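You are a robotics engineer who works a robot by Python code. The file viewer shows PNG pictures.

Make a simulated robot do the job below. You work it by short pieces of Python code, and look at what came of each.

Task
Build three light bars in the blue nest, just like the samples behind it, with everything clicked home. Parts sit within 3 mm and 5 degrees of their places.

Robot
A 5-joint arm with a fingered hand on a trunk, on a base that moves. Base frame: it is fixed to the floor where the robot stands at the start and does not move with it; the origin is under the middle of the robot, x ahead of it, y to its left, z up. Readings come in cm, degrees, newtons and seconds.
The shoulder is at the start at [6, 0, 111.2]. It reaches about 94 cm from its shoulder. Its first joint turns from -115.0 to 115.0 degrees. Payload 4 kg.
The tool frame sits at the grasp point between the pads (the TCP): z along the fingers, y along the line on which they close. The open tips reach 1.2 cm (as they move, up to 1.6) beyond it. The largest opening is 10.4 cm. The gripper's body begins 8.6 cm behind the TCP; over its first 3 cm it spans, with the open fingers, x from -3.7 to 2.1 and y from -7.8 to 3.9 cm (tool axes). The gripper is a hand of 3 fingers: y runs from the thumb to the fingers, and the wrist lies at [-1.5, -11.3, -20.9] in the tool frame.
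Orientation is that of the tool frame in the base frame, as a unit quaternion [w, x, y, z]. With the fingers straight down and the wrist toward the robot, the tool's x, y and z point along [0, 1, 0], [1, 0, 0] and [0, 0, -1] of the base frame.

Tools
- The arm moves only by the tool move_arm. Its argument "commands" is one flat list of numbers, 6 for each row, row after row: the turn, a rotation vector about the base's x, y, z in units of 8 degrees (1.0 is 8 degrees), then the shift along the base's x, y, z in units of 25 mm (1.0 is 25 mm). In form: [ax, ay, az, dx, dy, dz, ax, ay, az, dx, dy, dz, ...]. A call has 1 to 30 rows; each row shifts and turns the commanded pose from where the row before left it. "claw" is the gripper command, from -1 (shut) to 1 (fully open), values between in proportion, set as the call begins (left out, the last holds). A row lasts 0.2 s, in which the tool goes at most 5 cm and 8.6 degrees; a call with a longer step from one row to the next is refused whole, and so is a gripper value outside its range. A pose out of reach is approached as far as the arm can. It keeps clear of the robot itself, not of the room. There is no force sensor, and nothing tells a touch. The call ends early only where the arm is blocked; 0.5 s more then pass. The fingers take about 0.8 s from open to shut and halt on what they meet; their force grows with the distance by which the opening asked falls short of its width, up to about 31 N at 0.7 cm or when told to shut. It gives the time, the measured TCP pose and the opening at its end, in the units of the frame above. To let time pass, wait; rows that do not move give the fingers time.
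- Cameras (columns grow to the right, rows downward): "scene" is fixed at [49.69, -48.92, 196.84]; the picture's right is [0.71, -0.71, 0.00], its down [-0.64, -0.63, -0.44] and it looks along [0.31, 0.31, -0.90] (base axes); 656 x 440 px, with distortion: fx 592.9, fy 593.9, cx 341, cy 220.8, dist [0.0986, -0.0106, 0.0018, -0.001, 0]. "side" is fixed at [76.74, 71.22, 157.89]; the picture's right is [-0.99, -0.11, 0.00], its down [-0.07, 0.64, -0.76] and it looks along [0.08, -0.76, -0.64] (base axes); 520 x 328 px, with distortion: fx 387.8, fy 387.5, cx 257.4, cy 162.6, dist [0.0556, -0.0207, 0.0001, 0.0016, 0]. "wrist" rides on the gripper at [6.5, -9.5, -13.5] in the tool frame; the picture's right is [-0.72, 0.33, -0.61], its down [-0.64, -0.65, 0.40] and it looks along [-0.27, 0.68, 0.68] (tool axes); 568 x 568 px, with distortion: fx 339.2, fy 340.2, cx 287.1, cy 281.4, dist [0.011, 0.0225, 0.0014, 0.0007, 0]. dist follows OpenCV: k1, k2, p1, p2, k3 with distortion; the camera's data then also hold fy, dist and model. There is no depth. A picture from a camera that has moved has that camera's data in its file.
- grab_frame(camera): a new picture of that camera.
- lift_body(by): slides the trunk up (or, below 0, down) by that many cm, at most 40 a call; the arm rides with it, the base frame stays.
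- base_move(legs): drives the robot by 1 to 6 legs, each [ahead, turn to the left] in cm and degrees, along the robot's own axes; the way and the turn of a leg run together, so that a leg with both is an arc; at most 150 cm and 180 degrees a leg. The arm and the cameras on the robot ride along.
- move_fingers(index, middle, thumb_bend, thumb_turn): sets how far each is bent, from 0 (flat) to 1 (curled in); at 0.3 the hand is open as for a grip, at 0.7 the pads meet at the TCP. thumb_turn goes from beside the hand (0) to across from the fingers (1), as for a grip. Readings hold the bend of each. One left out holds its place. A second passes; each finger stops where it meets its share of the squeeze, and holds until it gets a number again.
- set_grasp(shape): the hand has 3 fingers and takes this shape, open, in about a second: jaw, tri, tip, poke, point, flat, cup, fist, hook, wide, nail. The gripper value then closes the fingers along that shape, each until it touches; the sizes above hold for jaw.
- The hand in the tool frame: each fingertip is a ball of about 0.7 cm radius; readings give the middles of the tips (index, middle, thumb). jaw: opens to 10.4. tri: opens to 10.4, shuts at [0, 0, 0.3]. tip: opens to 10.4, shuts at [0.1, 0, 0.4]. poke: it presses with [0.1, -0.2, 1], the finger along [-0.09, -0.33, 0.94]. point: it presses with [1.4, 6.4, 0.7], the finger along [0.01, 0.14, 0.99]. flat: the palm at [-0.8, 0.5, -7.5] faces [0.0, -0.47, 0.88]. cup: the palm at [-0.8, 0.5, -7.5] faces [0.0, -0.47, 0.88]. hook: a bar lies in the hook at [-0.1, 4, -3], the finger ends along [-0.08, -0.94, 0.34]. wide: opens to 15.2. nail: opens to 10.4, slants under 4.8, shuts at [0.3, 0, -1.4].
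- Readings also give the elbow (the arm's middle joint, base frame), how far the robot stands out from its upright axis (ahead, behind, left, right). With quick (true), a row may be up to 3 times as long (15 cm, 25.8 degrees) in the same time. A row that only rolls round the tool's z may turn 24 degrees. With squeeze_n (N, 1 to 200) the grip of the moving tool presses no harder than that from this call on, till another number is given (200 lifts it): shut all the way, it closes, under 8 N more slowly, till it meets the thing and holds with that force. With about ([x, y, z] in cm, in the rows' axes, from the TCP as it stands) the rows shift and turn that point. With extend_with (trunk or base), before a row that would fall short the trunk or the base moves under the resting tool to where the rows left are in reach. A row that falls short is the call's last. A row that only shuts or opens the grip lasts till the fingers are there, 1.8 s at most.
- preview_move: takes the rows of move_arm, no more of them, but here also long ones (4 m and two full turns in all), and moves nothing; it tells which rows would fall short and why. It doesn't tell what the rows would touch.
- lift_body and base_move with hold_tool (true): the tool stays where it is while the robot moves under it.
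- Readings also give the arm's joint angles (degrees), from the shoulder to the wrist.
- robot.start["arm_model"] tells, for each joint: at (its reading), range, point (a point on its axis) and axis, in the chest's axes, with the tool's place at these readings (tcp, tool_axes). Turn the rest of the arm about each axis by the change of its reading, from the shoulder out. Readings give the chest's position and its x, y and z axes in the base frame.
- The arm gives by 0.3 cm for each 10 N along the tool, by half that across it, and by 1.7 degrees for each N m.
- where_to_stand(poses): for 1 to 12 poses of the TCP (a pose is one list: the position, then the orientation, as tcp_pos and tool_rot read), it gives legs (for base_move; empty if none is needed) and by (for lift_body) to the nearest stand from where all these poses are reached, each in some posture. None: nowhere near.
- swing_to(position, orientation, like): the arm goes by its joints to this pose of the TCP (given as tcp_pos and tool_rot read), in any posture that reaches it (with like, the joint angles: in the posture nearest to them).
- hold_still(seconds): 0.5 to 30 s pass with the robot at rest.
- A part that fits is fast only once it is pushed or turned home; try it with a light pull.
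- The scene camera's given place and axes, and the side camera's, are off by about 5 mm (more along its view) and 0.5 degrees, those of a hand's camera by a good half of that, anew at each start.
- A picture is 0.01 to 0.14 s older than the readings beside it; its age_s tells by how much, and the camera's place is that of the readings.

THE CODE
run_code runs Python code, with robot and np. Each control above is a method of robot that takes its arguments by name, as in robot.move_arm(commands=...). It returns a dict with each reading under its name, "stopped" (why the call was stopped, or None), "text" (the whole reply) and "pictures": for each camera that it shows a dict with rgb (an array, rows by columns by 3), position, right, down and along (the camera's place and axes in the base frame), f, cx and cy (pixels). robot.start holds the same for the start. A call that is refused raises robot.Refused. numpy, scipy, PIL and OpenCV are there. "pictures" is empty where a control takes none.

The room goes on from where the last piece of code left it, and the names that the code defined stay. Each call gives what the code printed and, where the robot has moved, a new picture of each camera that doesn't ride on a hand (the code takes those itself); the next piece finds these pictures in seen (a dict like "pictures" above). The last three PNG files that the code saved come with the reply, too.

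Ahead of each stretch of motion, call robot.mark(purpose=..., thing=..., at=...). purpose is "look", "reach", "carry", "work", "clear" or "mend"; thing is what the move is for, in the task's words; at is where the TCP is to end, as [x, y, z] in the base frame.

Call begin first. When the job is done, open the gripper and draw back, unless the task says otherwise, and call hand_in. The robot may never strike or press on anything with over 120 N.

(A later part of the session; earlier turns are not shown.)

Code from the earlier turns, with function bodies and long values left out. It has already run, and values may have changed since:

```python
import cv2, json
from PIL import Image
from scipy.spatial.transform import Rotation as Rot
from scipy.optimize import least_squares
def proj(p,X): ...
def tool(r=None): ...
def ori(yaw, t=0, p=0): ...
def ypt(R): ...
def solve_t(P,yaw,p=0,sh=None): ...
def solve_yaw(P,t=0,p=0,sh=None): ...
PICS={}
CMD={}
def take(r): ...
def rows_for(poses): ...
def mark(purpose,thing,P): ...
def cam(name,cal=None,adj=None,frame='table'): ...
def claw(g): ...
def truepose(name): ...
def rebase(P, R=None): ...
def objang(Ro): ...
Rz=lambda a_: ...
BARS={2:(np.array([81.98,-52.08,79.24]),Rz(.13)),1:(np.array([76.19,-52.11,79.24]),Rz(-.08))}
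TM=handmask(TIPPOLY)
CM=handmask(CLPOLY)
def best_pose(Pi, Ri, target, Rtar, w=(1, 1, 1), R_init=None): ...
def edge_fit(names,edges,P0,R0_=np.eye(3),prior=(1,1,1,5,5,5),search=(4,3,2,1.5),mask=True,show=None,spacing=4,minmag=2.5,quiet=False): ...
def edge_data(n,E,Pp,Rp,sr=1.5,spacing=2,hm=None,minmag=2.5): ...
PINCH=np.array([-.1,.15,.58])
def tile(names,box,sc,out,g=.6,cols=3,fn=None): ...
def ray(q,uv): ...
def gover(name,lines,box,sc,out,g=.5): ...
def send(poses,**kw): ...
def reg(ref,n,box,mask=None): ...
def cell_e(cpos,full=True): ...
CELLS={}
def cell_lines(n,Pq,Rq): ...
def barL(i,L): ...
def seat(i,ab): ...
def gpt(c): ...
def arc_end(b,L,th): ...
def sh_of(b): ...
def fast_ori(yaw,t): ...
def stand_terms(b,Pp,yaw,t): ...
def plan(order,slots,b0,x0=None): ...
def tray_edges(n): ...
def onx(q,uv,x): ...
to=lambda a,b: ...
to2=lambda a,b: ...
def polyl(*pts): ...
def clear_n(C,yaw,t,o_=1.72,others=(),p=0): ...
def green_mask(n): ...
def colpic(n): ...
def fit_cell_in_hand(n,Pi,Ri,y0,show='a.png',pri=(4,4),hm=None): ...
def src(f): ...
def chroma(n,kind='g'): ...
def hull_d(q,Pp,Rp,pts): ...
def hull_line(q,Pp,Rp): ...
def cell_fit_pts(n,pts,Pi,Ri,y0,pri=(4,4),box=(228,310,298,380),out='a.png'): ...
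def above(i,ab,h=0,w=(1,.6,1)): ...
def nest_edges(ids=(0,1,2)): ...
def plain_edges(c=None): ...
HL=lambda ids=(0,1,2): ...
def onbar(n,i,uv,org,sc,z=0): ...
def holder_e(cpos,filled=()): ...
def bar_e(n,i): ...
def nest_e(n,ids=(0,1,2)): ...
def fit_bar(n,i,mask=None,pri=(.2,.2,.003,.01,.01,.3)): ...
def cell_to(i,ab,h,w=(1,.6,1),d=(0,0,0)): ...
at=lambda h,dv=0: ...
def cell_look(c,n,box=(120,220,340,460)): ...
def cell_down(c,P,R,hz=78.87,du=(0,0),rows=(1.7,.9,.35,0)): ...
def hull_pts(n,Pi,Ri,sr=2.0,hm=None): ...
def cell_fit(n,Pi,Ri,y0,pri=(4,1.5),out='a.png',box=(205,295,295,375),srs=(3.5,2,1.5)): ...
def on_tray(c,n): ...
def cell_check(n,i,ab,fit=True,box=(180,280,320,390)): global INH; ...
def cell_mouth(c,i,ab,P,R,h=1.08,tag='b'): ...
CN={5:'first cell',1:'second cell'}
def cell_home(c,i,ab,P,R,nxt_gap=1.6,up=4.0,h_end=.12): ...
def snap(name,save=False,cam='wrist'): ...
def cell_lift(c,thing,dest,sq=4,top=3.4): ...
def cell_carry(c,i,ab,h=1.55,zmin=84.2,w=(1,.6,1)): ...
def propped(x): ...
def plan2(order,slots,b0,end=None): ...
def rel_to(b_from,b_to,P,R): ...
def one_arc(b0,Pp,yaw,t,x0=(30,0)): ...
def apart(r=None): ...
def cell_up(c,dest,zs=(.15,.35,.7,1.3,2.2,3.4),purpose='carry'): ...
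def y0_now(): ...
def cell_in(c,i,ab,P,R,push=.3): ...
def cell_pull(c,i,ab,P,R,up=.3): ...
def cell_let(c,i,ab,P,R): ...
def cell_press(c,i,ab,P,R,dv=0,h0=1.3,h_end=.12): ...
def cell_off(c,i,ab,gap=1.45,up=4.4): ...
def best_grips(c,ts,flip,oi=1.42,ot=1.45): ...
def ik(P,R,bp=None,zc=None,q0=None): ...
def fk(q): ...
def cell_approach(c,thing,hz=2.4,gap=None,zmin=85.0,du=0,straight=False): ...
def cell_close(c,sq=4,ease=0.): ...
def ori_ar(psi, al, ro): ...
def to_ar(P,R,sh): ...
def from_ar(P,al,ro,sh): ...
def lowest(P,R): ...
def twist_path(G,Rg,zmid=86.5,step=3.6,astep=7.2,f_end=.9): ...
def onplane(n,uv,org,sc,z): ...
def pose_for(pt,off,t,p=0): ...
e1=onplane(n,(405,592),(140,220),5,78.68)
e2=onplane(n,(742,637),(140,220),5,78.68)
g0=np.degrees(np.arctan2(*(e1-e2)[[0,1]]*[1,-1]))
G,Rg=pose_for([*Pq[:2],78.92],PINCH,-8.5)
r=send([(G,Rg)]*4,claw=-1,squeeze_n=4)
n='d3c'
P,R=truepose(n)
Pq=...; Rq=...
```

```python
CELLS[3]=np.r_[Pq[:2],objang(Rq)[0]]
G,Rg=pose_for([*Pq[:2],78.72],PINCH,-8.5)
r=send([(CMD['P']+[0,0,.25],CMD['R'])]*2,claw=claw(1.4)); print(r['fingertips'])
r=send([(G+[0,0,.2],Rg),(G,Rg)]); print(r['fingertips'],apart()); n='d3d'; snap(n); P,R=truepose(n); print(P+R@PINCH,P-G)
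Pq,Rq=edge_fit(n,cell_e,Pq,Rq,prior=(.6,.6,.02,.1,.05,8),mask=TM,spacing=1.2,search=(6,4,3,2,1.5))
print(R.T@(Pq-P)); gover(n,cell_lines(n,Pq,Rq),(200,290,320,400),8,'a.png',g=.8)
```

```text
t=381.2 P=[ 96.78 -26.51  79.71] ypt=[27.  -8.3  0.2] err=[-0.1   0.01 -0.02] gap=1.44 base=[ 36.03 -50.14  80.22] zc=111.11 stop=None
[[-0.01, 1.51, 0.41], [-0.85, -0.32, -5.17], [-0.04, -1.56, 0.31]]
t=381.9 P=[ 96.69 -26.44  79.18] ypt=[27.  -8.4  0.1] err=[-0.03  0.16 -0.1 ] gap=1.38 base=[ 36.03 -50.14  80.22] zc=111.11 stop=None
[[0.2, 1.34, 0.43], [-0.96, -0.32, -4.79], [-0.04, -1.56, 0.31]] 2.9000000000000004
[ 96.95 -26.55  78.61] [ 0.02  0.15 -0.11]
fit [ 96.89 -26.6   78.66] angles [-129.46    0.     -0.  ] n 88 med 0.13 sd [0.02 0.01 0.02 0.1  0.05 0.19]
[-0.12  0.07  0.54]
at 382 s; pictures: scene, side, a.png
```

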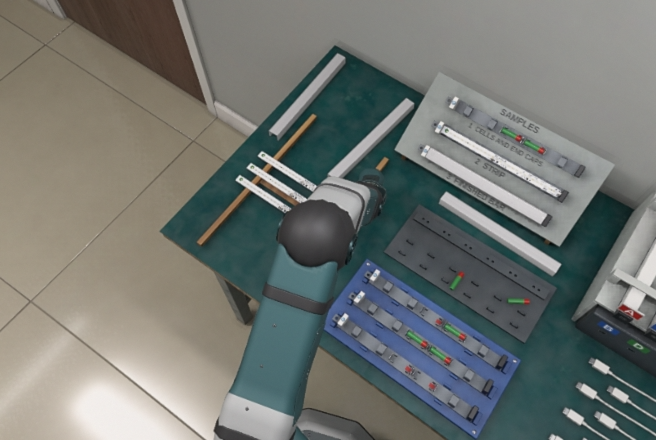

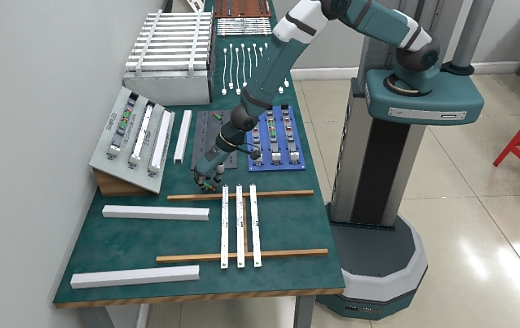

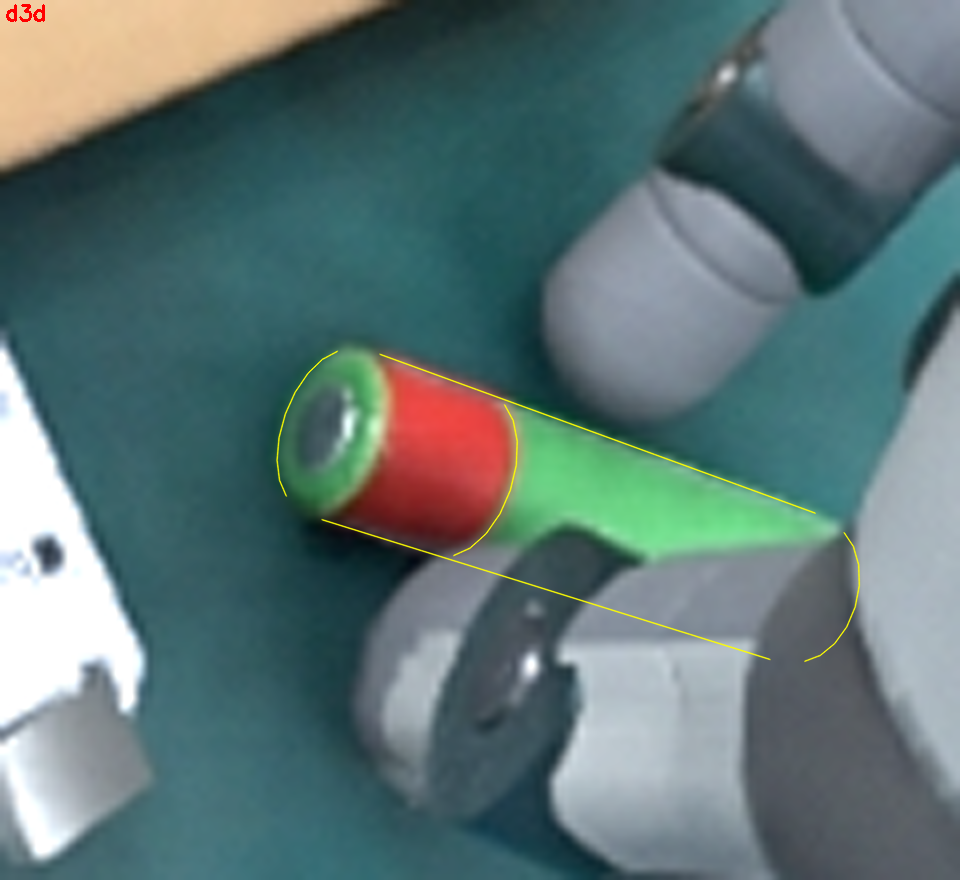

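```python
G=CMD['P']+[0,0,-.35]; r=send([(G,Rg)]); print(r['fingertips'],apart()); n='d3e'; snap(n); P,R=truepose(n); print(P+R@PINCH,P-G)
print(reg('d3d','d3e',(232,338,262,358)))
```

```text
t=382.3 P=[ 96.68 -26.44  79.15] ypt=[26.8 -8.4 -0.1] err=[-0.04  0.16  0.22] gap=1.38 base=[ 35.99 -50.15  80.22] zc=111.12 stop=None
[[-0.02, 1.4, 0.45], [-0.94, -0.21, -4.71], [-0.04, -1.56, 0.31]] 2.96
[ 96.95 -26.53  78.66] [0.02 0.17 0.29]
[ 0.96  0.2  -0.1 ]
at 382 s; pictures: scene, side
```

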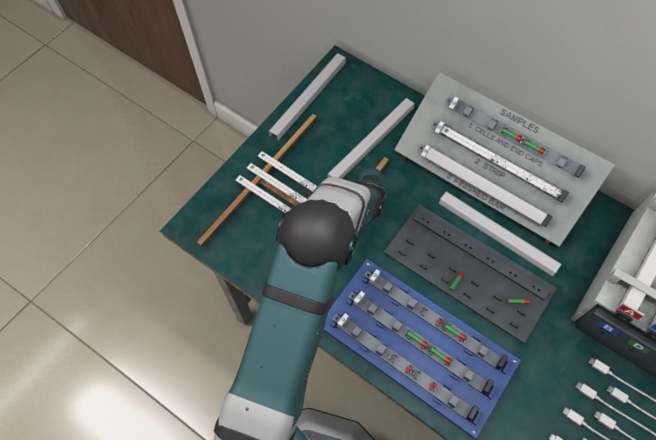

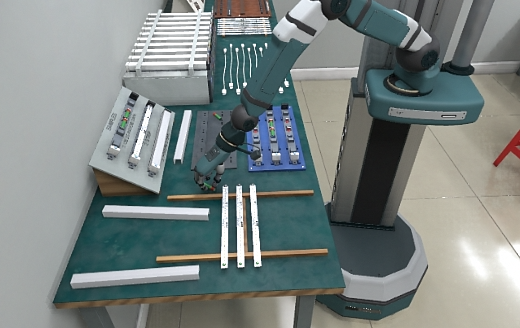

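```python
C_=np.array([96.97,-26.72,78.85]); ps=[pose_for(C_+[0,0,max(0,t_)*.003],PINCH,t_) for t_ in np.linspace(-8.5,17,8)]
mark('mend',CN[3],ps[-1][0]); r=send(ps,claw=claw(1.05)); print(r['fingertips'],apart()); n='d3f'; snap(n); P,R=truepose(n); print(P+R@PINCH)
Pq,Rq=edge_fit(n,cell_e,[96.97,-26.7,78.47],Rz(-160),prior=(.6,.6,.02,.1,.05,8),mask=TM,spacing=1.2,search=(8,6,4,3,2,1.5))
print(R.T@(Pq-P)); gover(n,cell_lines(n,Pq,Rq),(190,290,320,400),8,'a.png',g=.8)
```

```text
t=384.4 P=[ 96.87 -26.65  79.6 ] ypt=[-7.7 17.1  0.4] err=[0.06 0.12 0.12] gap=1.2 base=[ 36.01 -50.15  80.22] zc=111.11 stop=None
[[0.13, 0.87, 0.21], [-0.83, -0.3, -5.37], [0.04, -1.03, 0.2]] 1.9
[ 96.96 -26.62  78.98]
fit [ 97.26 -27.02  78.47] angles [-154.88   -0.      0.  ] n 55 med 0.19 sd [0.01 0.01 0.02 0.1  0.05 0.28]
[-0.59  0.5   0.96]
at 384 s; pictures: scene, side, a.png
```

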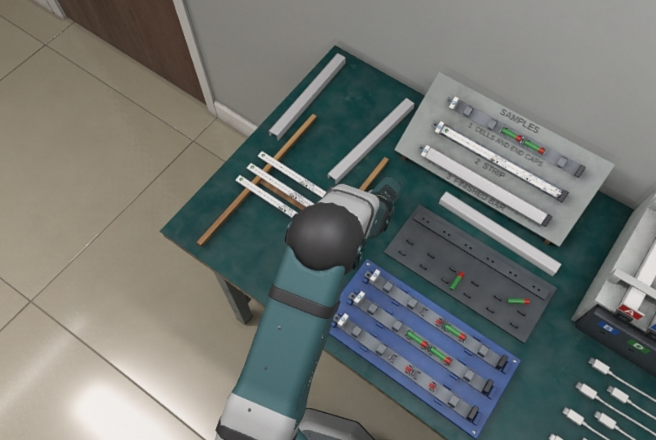

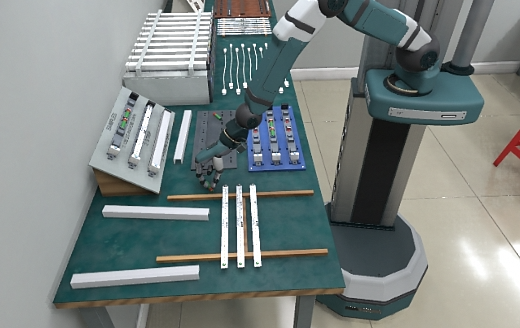

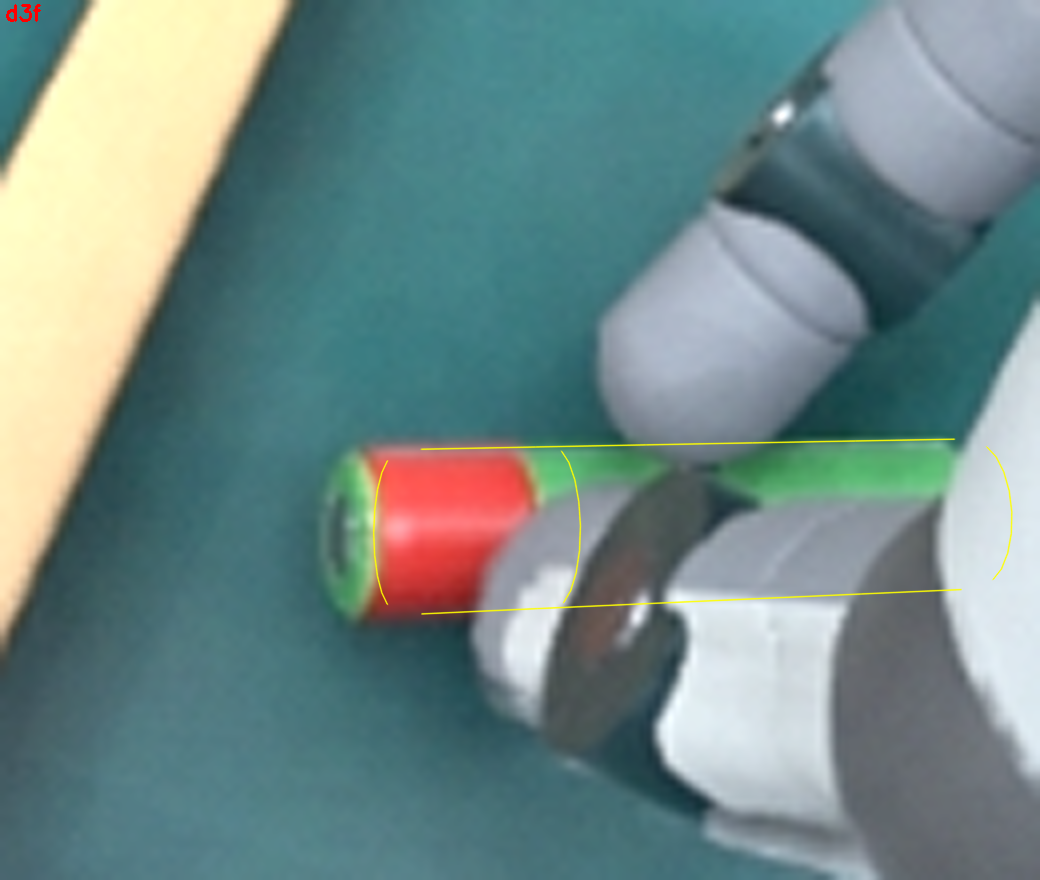

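```python
Pq=Pq+Rq@[0,-.35,0]; C_=np.r_[Pq[:2],0]
ps=[pose_for([*CMD['P'][:2],0]+CMD['R']@PINCH*[1,1,0]+[0,0,79.7],PINCH,16)]+[pose_for(C_+[0,0,z_],PINCH,t_) for z_,t_ in ((80.4,12),(80.8,7),(81,2),(81,-3),(81,-6.5))]
mark('reach',CN[3],np.r_[Pq[:2],77.4])
r=send(ps); r=take(robot.set_grasp(shape='nail')); print(r['fingertips'])
G=CMD['P']+[0,0,-1.0]; r=send([(CMD['P'],CMD['R'])]*3+[(G,CMD['R'])],claw=claw(2.1),squeeze_n=30); print(r['fingertips'],r['bend']); n='d3g'; snap(n); P,R=truepose(n); print(P)
Pq,Rq=edge_fit(n,cell_e,Pq,Rq,prior=(.6,.6,.02,.1,.05,8),mask=TM,spacing=1.2,search=(6,4,3,2,1.5))
gover(n,cell_lines(n,Pq,Rq),(170,230,370,420),5,'a.png',g=.8)
```

```text
Traceback (most recent call last):
  File "code274", line 4, in <module>
    r=send(ps); r=take(robot.set_grasp(shape='nail')); print(r['fingertips'])
  File "code150", line 9, in send
    return _send(poses,**kw)
  File "code7", line 20, in send
    r=take(robot.move_arm(commands=rows_for(ch),**kw)); kw={}
           ~~~~~~~~~~~~~~^^^^^^^^^^^^^^^^^^^^^^^^^^^^
Refused: row 5 steps farther than a row can; nothing moved
at 384 s; pictures: scene, side
```

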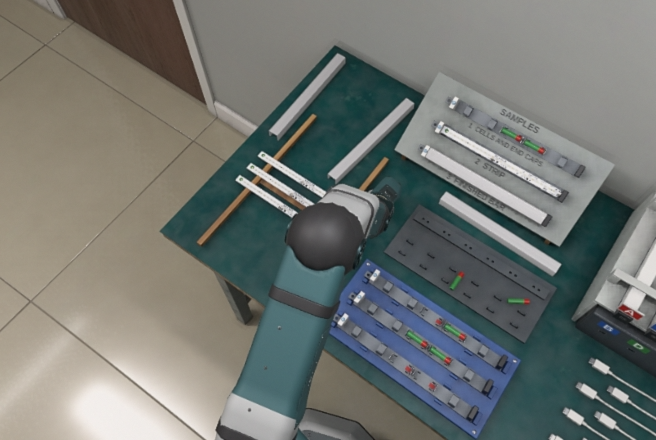

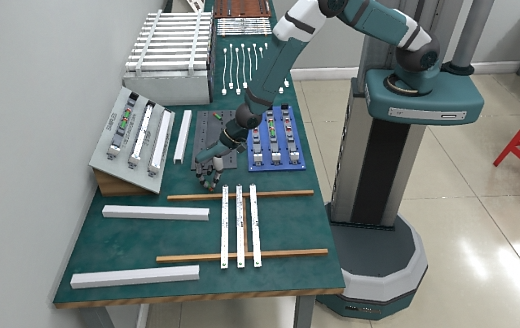

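```python
ps=ps[:1]+[pose_for(C_+[0,0,z_],PINCH,t_) for z_,t_ in ((80.4,12),(80.8,7.5),(81,3),(81,-1.5),(81,-5),(81,-6.5))]
r=send(ps); r=take(robot.set_grasp(shape='nail')); print(r['fingertips'])
G=CMD['P']+[0,0,-1.0]; r=send([(CMD['P'],CMD['R'])]*3+[(G,CMD['R'])],claw=claw(2.1),squeeze_n=30); print(r['fingertips'],r['bend']); n='d3g'; snap(n); P,R=truepose(n); print(P)
Pq,Rq=edge_fit(n,cell_e,Pq,Rq,prior=(.6,.6,.02,.1,.05,8),mask=TM,spacing=1.2,search=(6,4,3,2,1.5))
gover(n,cell_lines(n,Pq,Rq),(170,230,370,420),5,'a.png',g=.8)
```

```text
t=386.3 P=[ 96.81 -26.51  81.47] ypt=[24.2 -6.3  0.5] err=[-0.09  0.11 -0.09] gap=1.15 base=[ 36.03 -50.14  80.22] zc=111.11 stop=None
[[0.04, 5.46, 0.31], [-0.8, -0.38, -4.74], [0.08, -5.38, 0.21]]
t=390.1 P=[ 96.87 -26.64  80.67] ypt=[24.2 -6.3  0.4] err=[-0.03 -0.02  0.11] gap=2.07 base=[ 36.01 -50.15  80.22] zc=111.11 stop=None
[[0.29, 1.7, -1.42], [-0.88, -0.34, -4.64], [0.19, -1.95, -1.46]] [0.72, 0.93, 0.5, 1.0]
[ 96.93 -26.57  80.6 ]
fit [ 97.09 -26.7   78.46] angles [-155.86   -0.01    0.  ] n 81 med 0.35 sd [0.02 0.01 0.02 0.1  0.05 0.47]
at 390 s; pictures: scene, side, a.png
```

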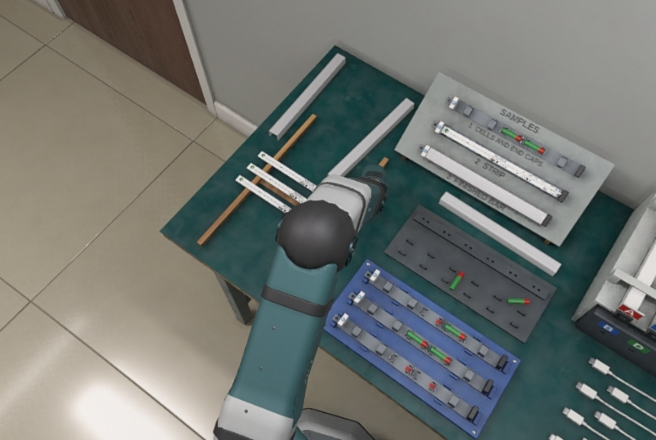

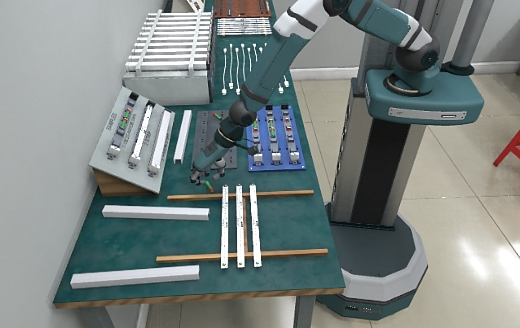

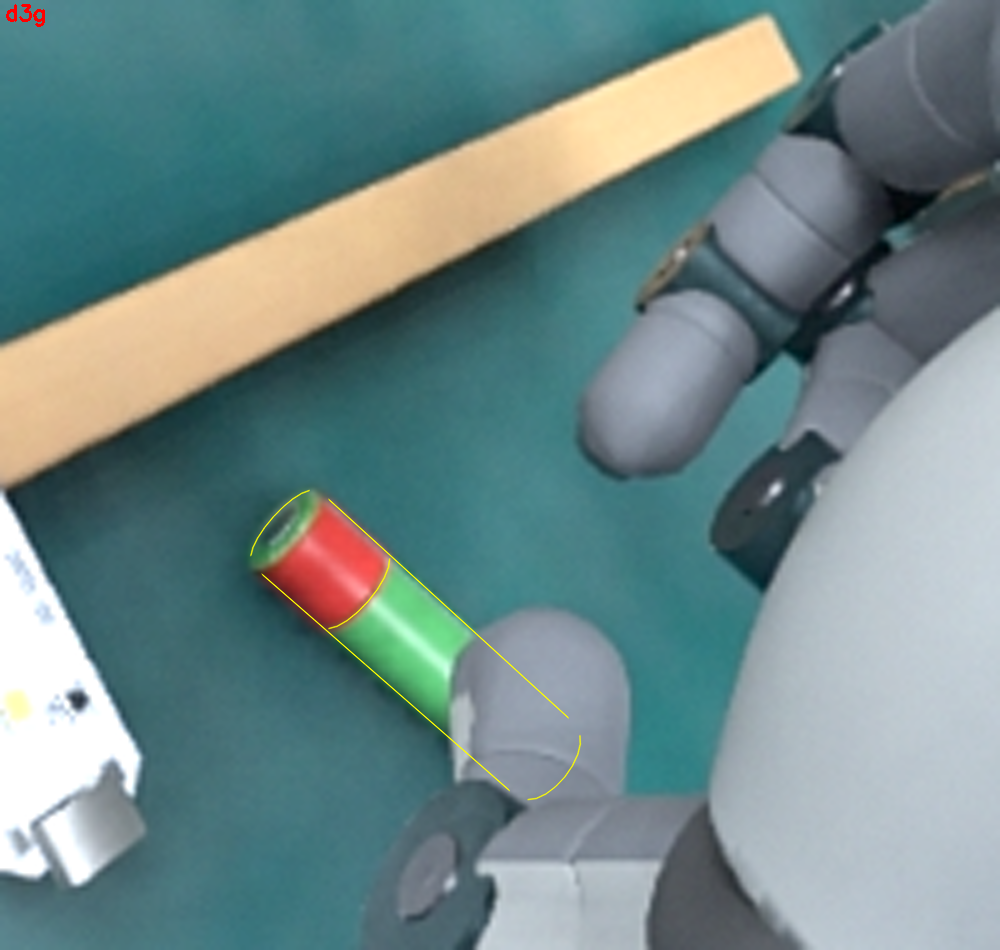

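```python
q=cam('d3g',frame='tool')
for uv,y_ in (((648,408),1.7),((543,692),-1.95)):
    d=ray(q,(np.array(uv)+.5)/5-.5+[170,230])
    print([(q['position']+d*(y_+k_-q['position'][1])/d[1]).round(2).tolist() for k_ in (.1,.2)])
q=cam('d3d',frame='tool')
for uv,y_ in (((655,310),1.37),):
    d=ray(q,(np.array(uv)+.5)/8-.5+[200,290])
    print([(q['position']+d*(y_+k_-q['position'][1])/d[1]).round(2).tolist() for k_ in (.1,.2)])
```

```text
[[0.42, 1.8, -1.45], [0.36, 1.9, -1.34]]
[[0.43, -1.85, -1.75], [0.35, -1.75, -1.59]]
[[0.19, 1.47, 0.17], [0.13, 1.57, 0.29]]
at 390 s; pictures: none, as the robot has not moved
```

```python
NP=np.array([.28,.08,-1.25]); rebase(P,R)
def pose_yaw(pt,off,yaw,p=0):
    G=np.array(pt,float)
    for _ in range(3): Rg=ori(yaw,solve_t(G,yaw,p),p); G=np.array(pt)-Rg@off
    return G,Rg
G,Rg=pose_yaw([*Pq[:2],78.55],NP,24.2); print(G,ypt(Rg)); mark('reach',CN[3],G)
r=send([(G+[0,0,z_],Rg) for z_ in (2.0,.9,.3,0)]); print(r['fingertips']); n='d3h'; snap(n); P,R=truepose(n); print(P+R@NP,P-G)
Pq,Rq=edge_fit(n,cell_e,Pq,Rq,prior=(.6,.6,.02,.1,.05,8),mask=TM,spacing=1.2,search=(6,4,3,2,1.5)); print(R.T@(Pq-P))
gover(n,cell_lines(n,Pq,Rq),(190,250,350,410),6,'a.png',g=.8)
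```

```text
[ 97.19 -27.12  77.34] [24.2  -6.89 -0.  ]
t=391.2 P=[ 97.14 -26.97  77.32] ypt=[24.3 -6.8  0.1] err=[-0.05  0.16 -0.02] gap=2.06 base=[ 36.   -50.15  80.22] zc=111.12 stop=None
[[0.27, 1.61, -1.41], [-0.88, -0.34, -4.64], [0.19, -1.95, -1.46]]
[ 97.12 -26.61  78.54] [ 0.03  0.1  -0.01]
fit [ 97.26 -26.8   78.46] angles [-155.66   -0.01    0.  ] n 44 med 0.3 sd [0.02 0.01 0.02 0.1  0.05 0.41]
[ 0.05  0.13 -1.14]
at 391 s; pictures: scene, side, a.png
```

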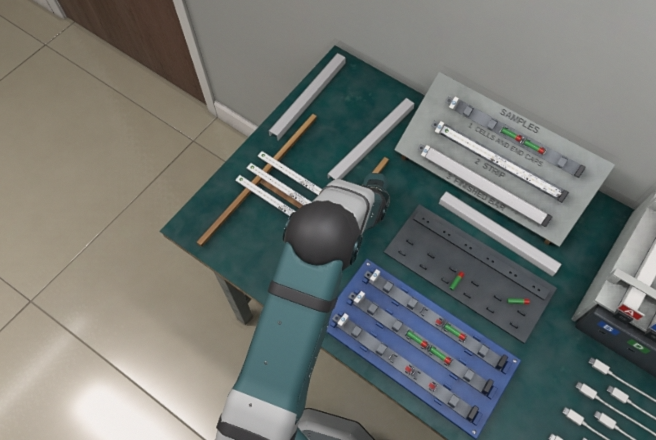

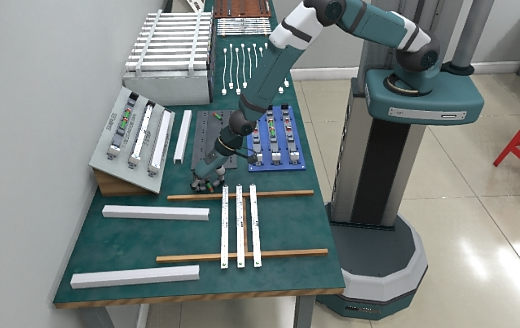

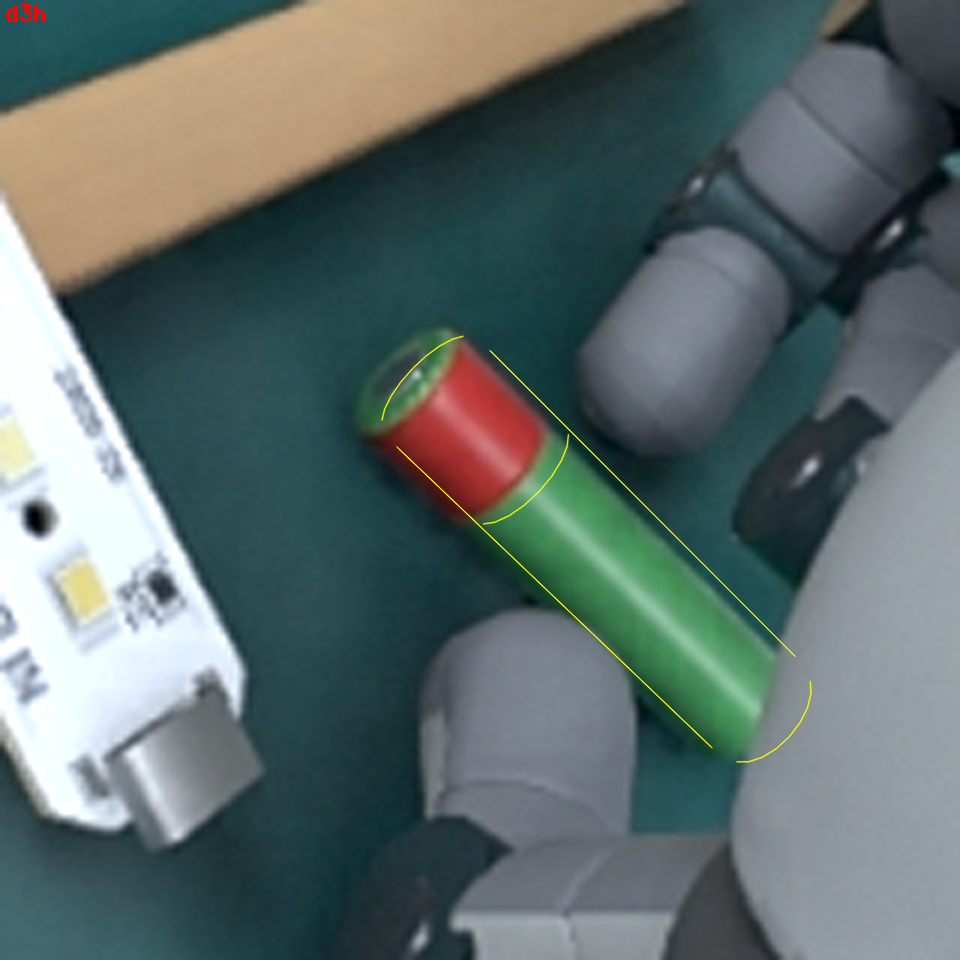

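```python
G=CMD['P']+[0,0,-.27]; r=send([(G,Rg)]); snap('d3i'); print(reg('d3h','d3i',(248,302,285,340)),r['fingertips'])
if tool()[0][2]-G[2]>.1:
    r=send([(G,Rg)]*3,claw=-1,squeeze_n=5); print(r['fingertips'],apart()); snap('d3j')
    tile(['d3i','d3j'],(210,270,340,400),5,'a.png',g=.8,cols=2)
```

```text
t=391.9 P=[ 97.15 -26.96  77.47] ypt=[24.2 -6.8  0. ] err=[-0.04  0.16  0.4 ] gap=2.11 base=[ 36.02 -50.13  80.22] zc=111.22 stop=None
[0.97 0.8  0.3 ] [[0.27, 1.61, -1.41], [-0.88, -0.34, -4.64], [0.19, -1.95, -1.46]]
t=393.0 P=[ 97.19 -27.06  77.33] ypt=[24.2 -6.8 -0.1] err=[-0.01  0.07  0.26] gap=0.8 base=[ 36.04 -50.12  80.22] zc=111.21 stop=None
[[0.26, 1.0, -1.4], [-0.88, -0.34, -4.64], [0.19, -1.23, -1.55]] 2.23
at 393 s; pictures: scene, side, a.png
```

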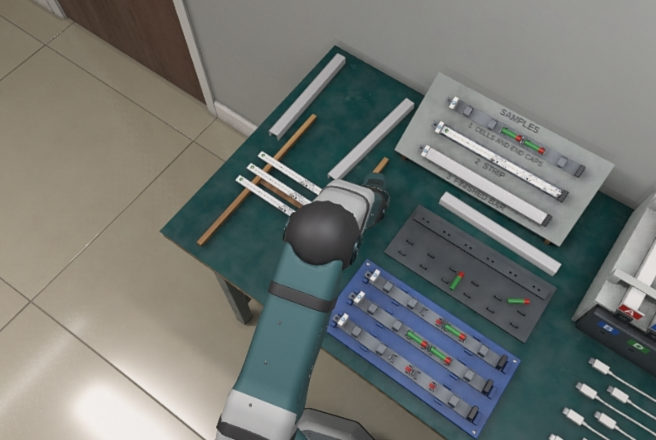

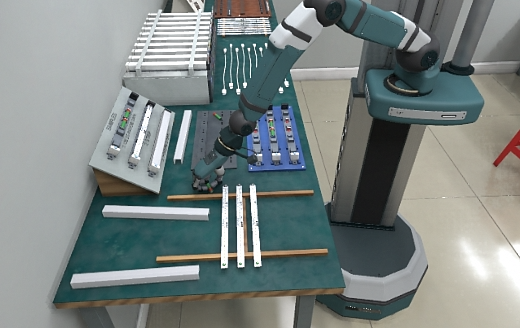

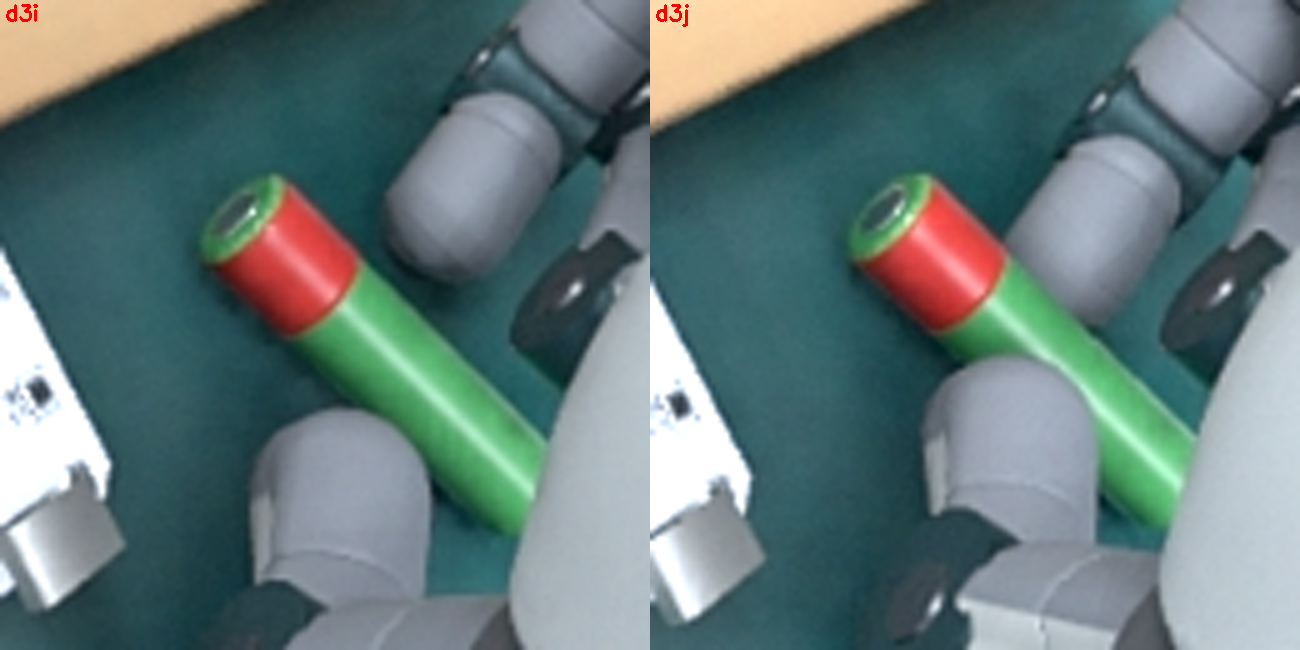

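```python
mark('carry',CN[3],seat(0,'A')+[0,0,-1.2]); G=CMD['P'].copy()
r=send([(G+[0,0,z_],Rg) for z_ in (.3,.7,1.5,2.3,3.3,4.5)]); print(r['fingertips'],apart()); snap('d3k')
for nm,bx in (('cell',(248,302,275,335)),('index',(285,292,315,322)),('thumb',(262,345,298,375))): print(nm,reg('d3j','d3k',bx))
tile(['d3j','d3k'],(210,270,340,400),5,'a.png',g=.8,cols=2)
```

```text
t=394.6 P=[ 96.99 -27.14  81.58] ypt=[24.2 -6.7  0.2] err=[-0.2  -0.01  0.01] gap=0.68 base=[ 36.06 -50.1   80.22] zc=111.21 stop=None
[[0.37, 0.91, -1.44], [-0.92, -0.4, -5.69], [0.36, -1.15, -1.53]] 2.06
cell [ 0.62 -0.3  -0.3 ]
index [0.82 0.1  0.7 ]
thumb [ 0.88  0.7  -1.4 ]
at 395 s; pictures: scene, side, a.png
```

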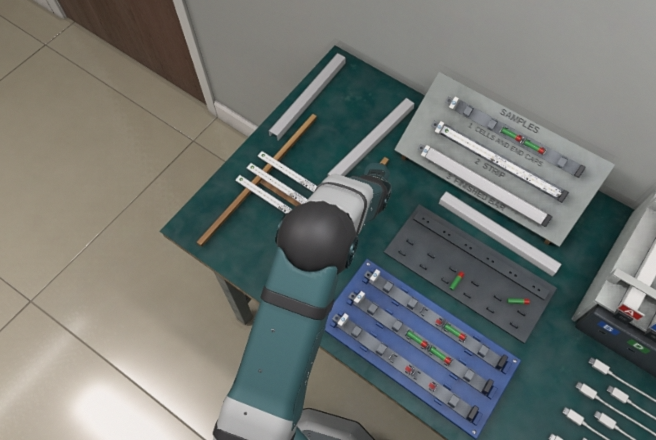

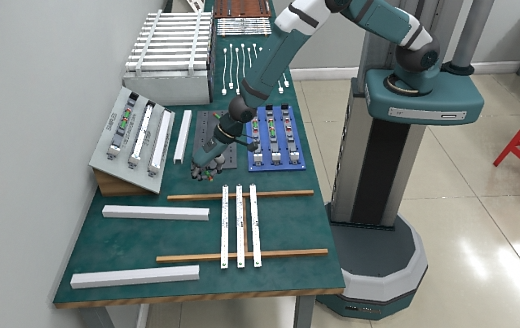

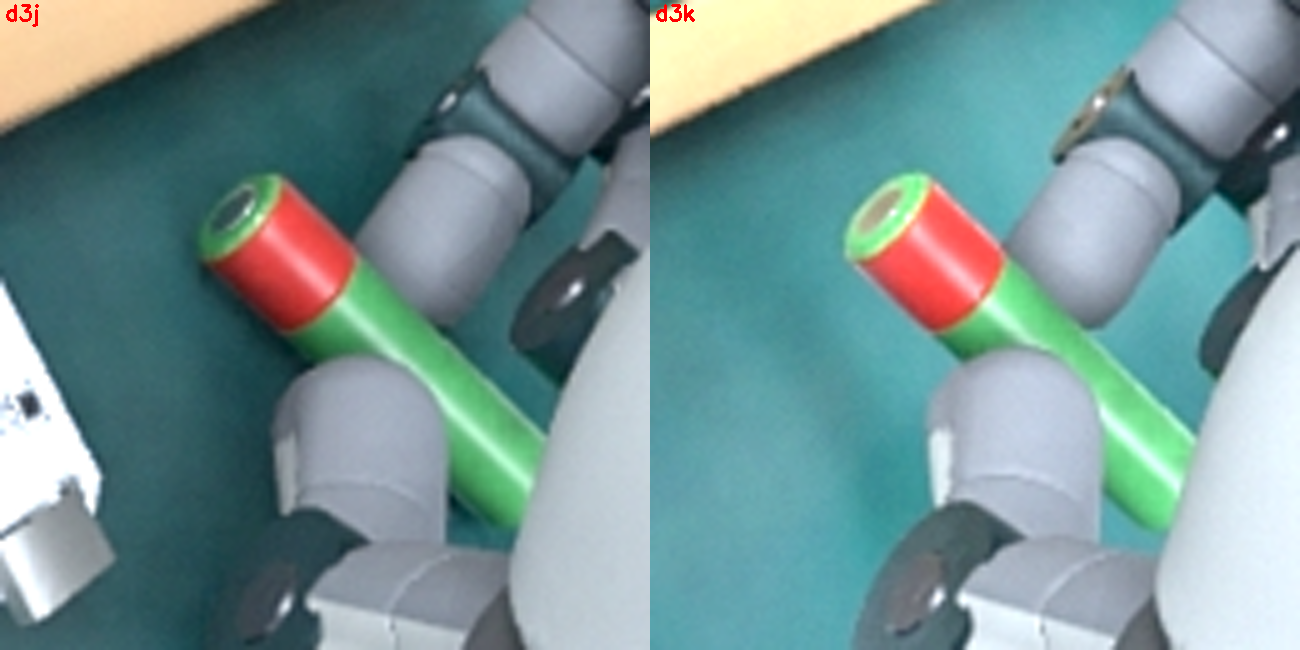

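```python
NM=np.zeros((568,568),np.uint8)
cv2.fillPoly(NM,[np.array([(264,356),(272,343),(286,339),(298,347),(302,362),(302,378),(312,378),(314,360),(322,342),(318,330),(300,336),(281,318),(292,296),(304,282),(345,240),(385,203),(568,200),(568,568),(420,430),(330,440),(260,432),(248,400),(254,380),(265,372)],np.int32)],1)
CM_TIP=CM; MASK={'hand':NM}
_hp0=hull_pts
def hull_pts(n,Pi,Ri,sr=2.0,hm=None): return _hp0(n,Pi,Ri,sr,MASK['hand'] if hm is None else hm)
def cell_fit(n,Pi,Ri,y0,pri=(4,1.5),out='a.png',box=(235,290,335,390),srs=(3.5,2,1.5)):
    P_,R_=truepose(n); q=cam(n); s0=float((np.array([MASK.get('x',0),y0,Pi[2]])-Pi)@Ri[:,1])
    def pose(x):
        Rr=Ri@Rot.from_euler('zx',x[3:],degrees=True).as_matrix(); return x[:3]-Rr@[0,s0,0],Rr
    x=np.r_[Pi+Ri@[0,s0,0],0,0]
    for sr in srs:
        pts=hull_pts(n,*pose(x),sr=sr)
        def f(x):
            p,Rr=pose(x); return np.r_[hull_d(q,P_+R_@p,R_@Rr,pts)/.35,np.tile([(x[1]-y0)*100,x[3]/pri[0],x[4]/pri[1]],16)/2]
        o=least_squares(f,x,loss='cauchy',x_scale=[.1,.1,.1,1,1]); x=o.x
    p,Rr=pose(x); e=o.fun[:len(pts)]*.35
    print('n',len(pts),'res',e.mean().round(2),e.std().round(2),'pinch pt',x.round(2),'centre in hand',p.round(2),'world',P_+R_@p,objang(R_@Rr),'tool',ypt(R_))
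    if out:
        gover(n,[hull_line(q,P_+R_@p,R_@Rr)]+cell_lines(n,P_+R_@p,R_@Rr)[2:3],box,10,out,g=.9); im=np.array(Image.open(out))
        for u_ in pts: cv2.circle(im,tuple(np.round((u_-box[:2]+.5)*10-.5).astype(int)),2,(255,0,0),-1)
        Image.fromarray(im).save(out)
    return p,Rr
MASK['x']=.3
P,R=truepose('d3j'); Ri=R.T@Rz(-155.8)
for y0 in (-.05,.05): pa=cell_fit('d3j',np.array([.25,y0,-1.1]),Ri,y0,pri=(4,.3),out=None)
INH=cell_fit('d3k',*pa,.03,pri=(4,.5))
SPH=np.array([(.3,1,-1.3,.8),(.3,2.5,-1.4,.95),(.3,4,-3.3,1.),(0,4.5,-7,1.3),(-1.5,4,-4,1.2),(.3,-1,-1.4,.9),(.3,-3.3,-1.9,1.),(0,-4,-5.5,2.),(6.5,-9.5,-13.5,2.5),(2.5,0,-1.4,.6),(-2,0,-.8,.6)])
G,Rg=best_pose(*INH,seat(0,'A')+[0,0,3.4],BARS[0][1],w=(1,.6,1)); print(G,ik(G-[0,0,3.4],Rg))
ps=twist_path(G,Rg,zmid=85,step=4.,astep=8); print(len(ps),robot.preview_move(commands=rows_for(ps[:30]))['text']); print(np.array([np.r_[p,ypt(R),lowest(p,R)] for p,R in ps]))
```

```text
n 96 res -0.28 0.6 pinch pt [ 0.33 -0.05 -1.23 -1.61 -0.  ] centre in hand [ 0.28 -0.05 -1.23] world [ 97.07 -26.71  78.54] [-157.41   -0.     -0.  ] tool [24.18 -6.82 -0.18]
n 99 res -0.23 0.57 pinch pt [ 0.29  0.05 -1.11 -1.23 -0.01] centre in hand [ 0.24  0.05 -1.1 ] world [ 97.18 -26.72  78.43] [-157.03   -0.01   -0.  ] tool [24.18 -6.82 -0.18]
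n 105 res -0.41 0.65 pinch pt [ 0.35  0.03 -1.14 -0.6   0.02] centre in hand [ 0.28  0.03 -1.13] world [ 96.9  -26.69  82.67] [-157.62   -0.05   -0.31] tool [24.22 -6.75  0.13]
left over [ 1.42 -0.72 -1.25] tool [-179.31   -8.21    0.58]
[ 70.49 -50.89  82.27] (array([ 90.51,  48.31, 108.39,  60.51, 166.33]), np.float64(0.001929277147681563))
29 every row is in reach
fingertips at the last pose, as now bent (base frame): [[77.0, -39.4, 83.6], [78.1, -38.6, 88.0], [79.0, -39.0, 83.8]]
[[  96.39  -27.84   82.06   21.06   -4.79    1.1    82.42]
 [  95.06  -29.03   82.85   14.55   -0.82    3.62   83.08]
 [  93.99  -29.98   83.47    8.15    2.44    6.34   83.58]
 [  93.05  -30.81   83.99    1.64    5.13    9.27   83.99]
 [  92.12  -31.64   84.47   -5.69    7.44   12.68   84.37]
 [  91.32  -32.35   84.81  -12.59    8.95   15.94   84.55]
 [  90.52  -33.06   84.83  -20.      9.92   19.41   84.41]
 [  89.71  -33.78   84.85  -27.81   10.25   22.97   84.26]
 [  88.91  -34.49   84.87  -35.92    9.89   26.44   84.11]
 [  88.25  -35.08   84.89  -42.8     9.05   29.16   83.99]
 [  87.45  -35.8    84.91  -51.12    7.45   32.06   83.86]
 [  86.78  -36.39   84.92  -58.03    5.66   34.06   83.76]
 [  85.98  -37.1    84.94  -66.26    3.08   35.87   83.68]
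 [  85.31  -37.7    84.96  -73.05    0.67   36.83   83.64]
 [  84.51  -38.41   84.98  -81.11   -2.41   37.26   83.62]
 [  83.84  -39.01   85.    -87.78   -5.01   37.01   83.64]
 [  83.04  -39.72   85.02  -95.74   -8.02   35.99   83.7 ]
 [  82.37  -40.31   85.04 -102.35  -10.33   34.56   83.77]
 [  81.57  -41.03   85.06 -110.26  -12.74   32.22   83.9 ]
 [  80.77  -41.74   85.08 -118.11  -14.64   29.3    84.05]
 [  79.97  -42.45   85.1  -125.83  -15.95   25.96   84.23]
 [  79.17  -43.16   85.12 -133.34  -16.63   22.35   84.42]
 [  78.23  -44.     85.15 -141.68  -16.64   18.04   84.64]
 [  77.3   -44.83   85.17 -149.44  -15.91   13.86   84.87]
 [  76.23  -45.78   85.2  -157.43  -14.35    9.5    85.11]
 [  75.16  -46.73   84.72 -164.42  -12.31    5.74   84.82]
 [  73.83  -47.92   84.07 -171.76   -9.53    2.03   84.36]
 [  71.69  -49.82   82.93 -177.24   -8.21    0.58   83.3 ]
 [  70.49  -50.89   82.27 -179.31   -8.21    0.58   82.64]]
at 395 s; pictures: scene, side, a.png
```

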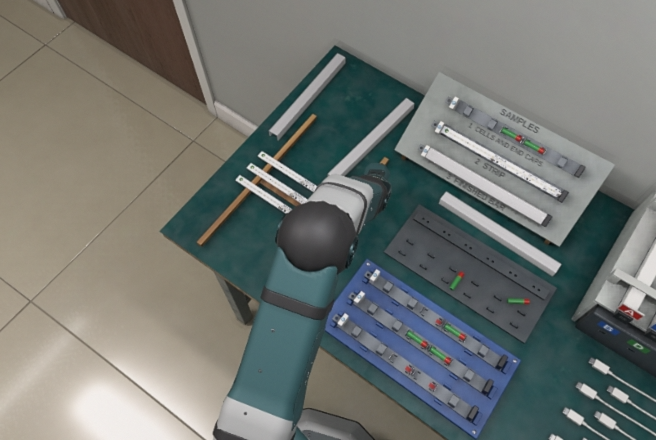

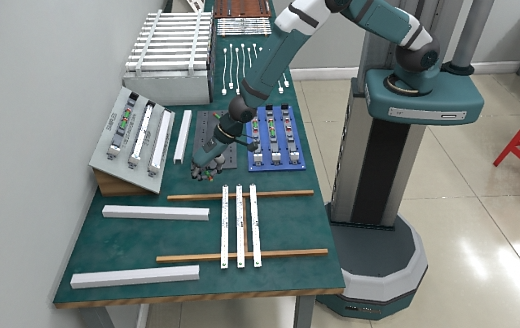

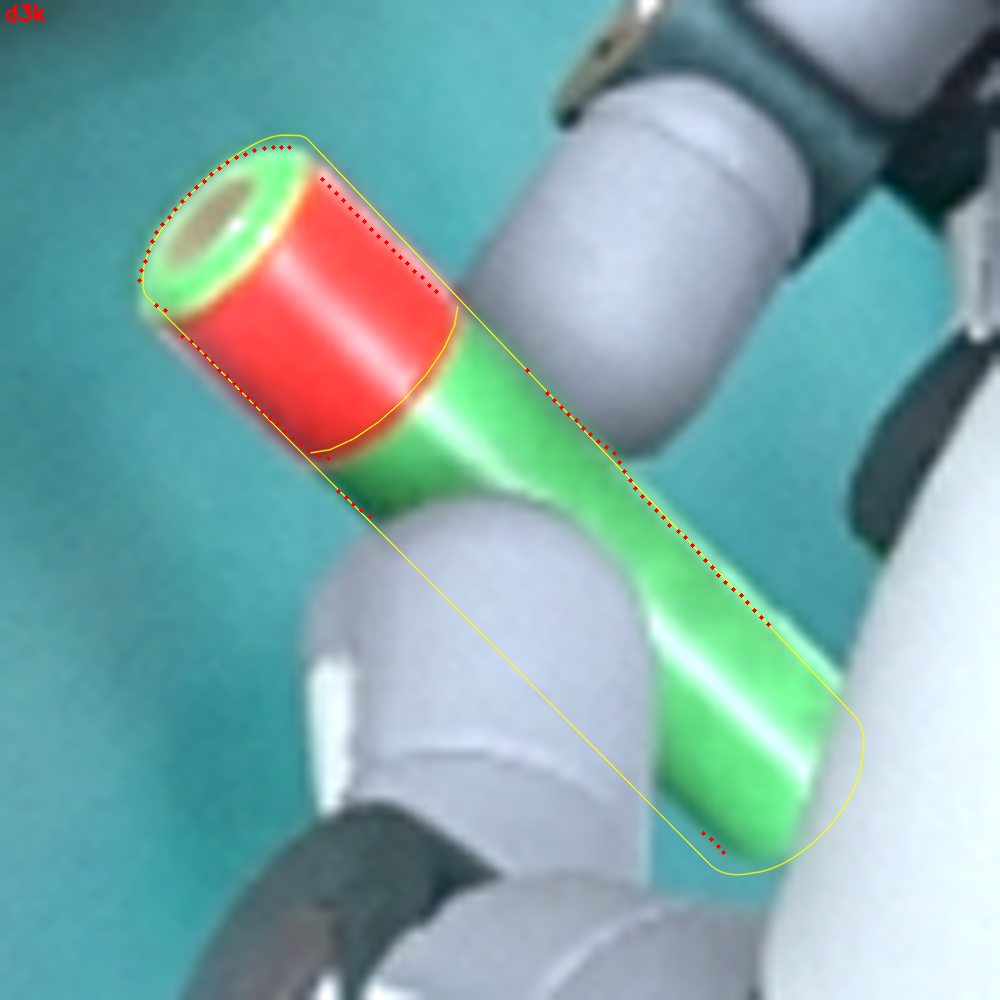

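```python
def cell_fit2(n,Pi,Ri,y0,pri=(4,1.),out='a.png',box=(235,290,335,390),srs=(2.5,1.5,1)):
    P_,R_=truepose(n); s0=float((np.array([MASK.get('x',0),y0,Pi[2]])-Pi)@Ri[:,1]); hm=cv2.dilate(MASK['hand'],np.ones((3,3),np.uint8))
    def pose(x):
        Rr=Ri@Rot.from_euler('zx',x[3:],degrees=True).as_matrix(); return x[:3]-Rr@[0,s0,0],Rr
    x=np.r_[Pi+Ri@[0,s0,0],0,0]
    for sr in srs:
        p,Rr=pose(x); Pp,Rp=P_+R_@p,R_@Rr; q_,X,U,N=edge_data(n,cell_e(Rp.T@(cam(n)['position']-Pp)),Pp,Rp,sr,1,hm,4)
        def f(x):
            p,Rr=pose(x); return np.r_[((proj(q_,P_+R_@p+X@(R_@Rr).T)-U)*N).sum(1)/.5,np.tile([(x[1]-y0)*100,x[3]/pri[0],x[4]/pri[1]],16)/3]
        o=least_squares(f,x,loss='cauchy',x_scale=[.1,.1,.1,1,1]); x=o.x
    p,Rr=pose(x); print('n',len(X),'med',np.median(np.abs(o.fun[:len(X)]*.5)).round(2),'pinch pt',x.round(2),'centre in hand',p.round(2),'world',P_+R_@p,objang(R_@Rr),'tool',ypt(R_))
    if out: gover(n,cell_lines(n,P_+R_@p,R_@Rr),box,10,out,g=.9)
    return p,Rr
pa=cell_fit2('d3j',pa[0],Ri,.03,pri=(4,.3),out=None); INH=cell_fit2('d3k',*pa,.03,pri=(4,.5),out='b.png')
G,Rg=best_pose(*INH,seat(0,'A')+[0,0,3.2],BARS[0][1],w=(1,.6,1)); print(G,ik(G-[0,0,3.2],Rg))
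ps=twist_path(G,Rg,zmid=85.5,step=4.,astep=8); assert len(ps)<=30; pv=robot.preview_move(commands=rows_for(ps))['text']; assert pv.startswith('every'),pv
r=send(ps); print(r['fingertips'],r['joint angles']); snap('p3a')
Image.fromarray(PICS['p3a']['rgb']).resize((1136,1136),Image.BICUBIC).save('a.png')
```

```text
n 92 med 0.13 pinch pt [ 0.33  0.03 -1.2   0.83 -0.07] centre in hand [ 0.27  0.03 -1.19] world [ 97.15 -26.69  78.51] [-154.97   -0.07    0.  ] tool [24.18 -6.82 -0.18]
n 114 med 0.15 pinch pt [ 0.33  0.03 -1.18  0.47 -0.43] centre in hand [ 0.3   0.03 -1.18] world [ 96.89 -26.67  82.71] [-154.49   -0.58   -0.3 ] tool [24.22 -6.75  0.13]
left over [-0.36  0.18  0.32] tool [179.    -6.96  -0.35]
[ 70.48 -50.89  82.01] (array([ 90.26,  48.83, 107.71,  61.36, 168.61]), np.float64(0.001613237221935371))
Traceback (most recent call last):
  File "code281", line 17, in <module>
    r=send(ps); print(r['fingertips'],r['joint angles']); snap('p3a')
  File "code150", line 9, in send
    return _send(poses,**kw)
  File "code7", line 20, in send
    r=take(robot.move_arm(commands=rows_for(ch),**kw)); kw={}
           ~~~~~~~~~~~~~~^^^^^^^^^^^^^^^^^^^^^^^^^^^^
Refused: row 13 steps farther than a row can; nothing moved
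at 395 s; pictures: scene, side, b.png
```

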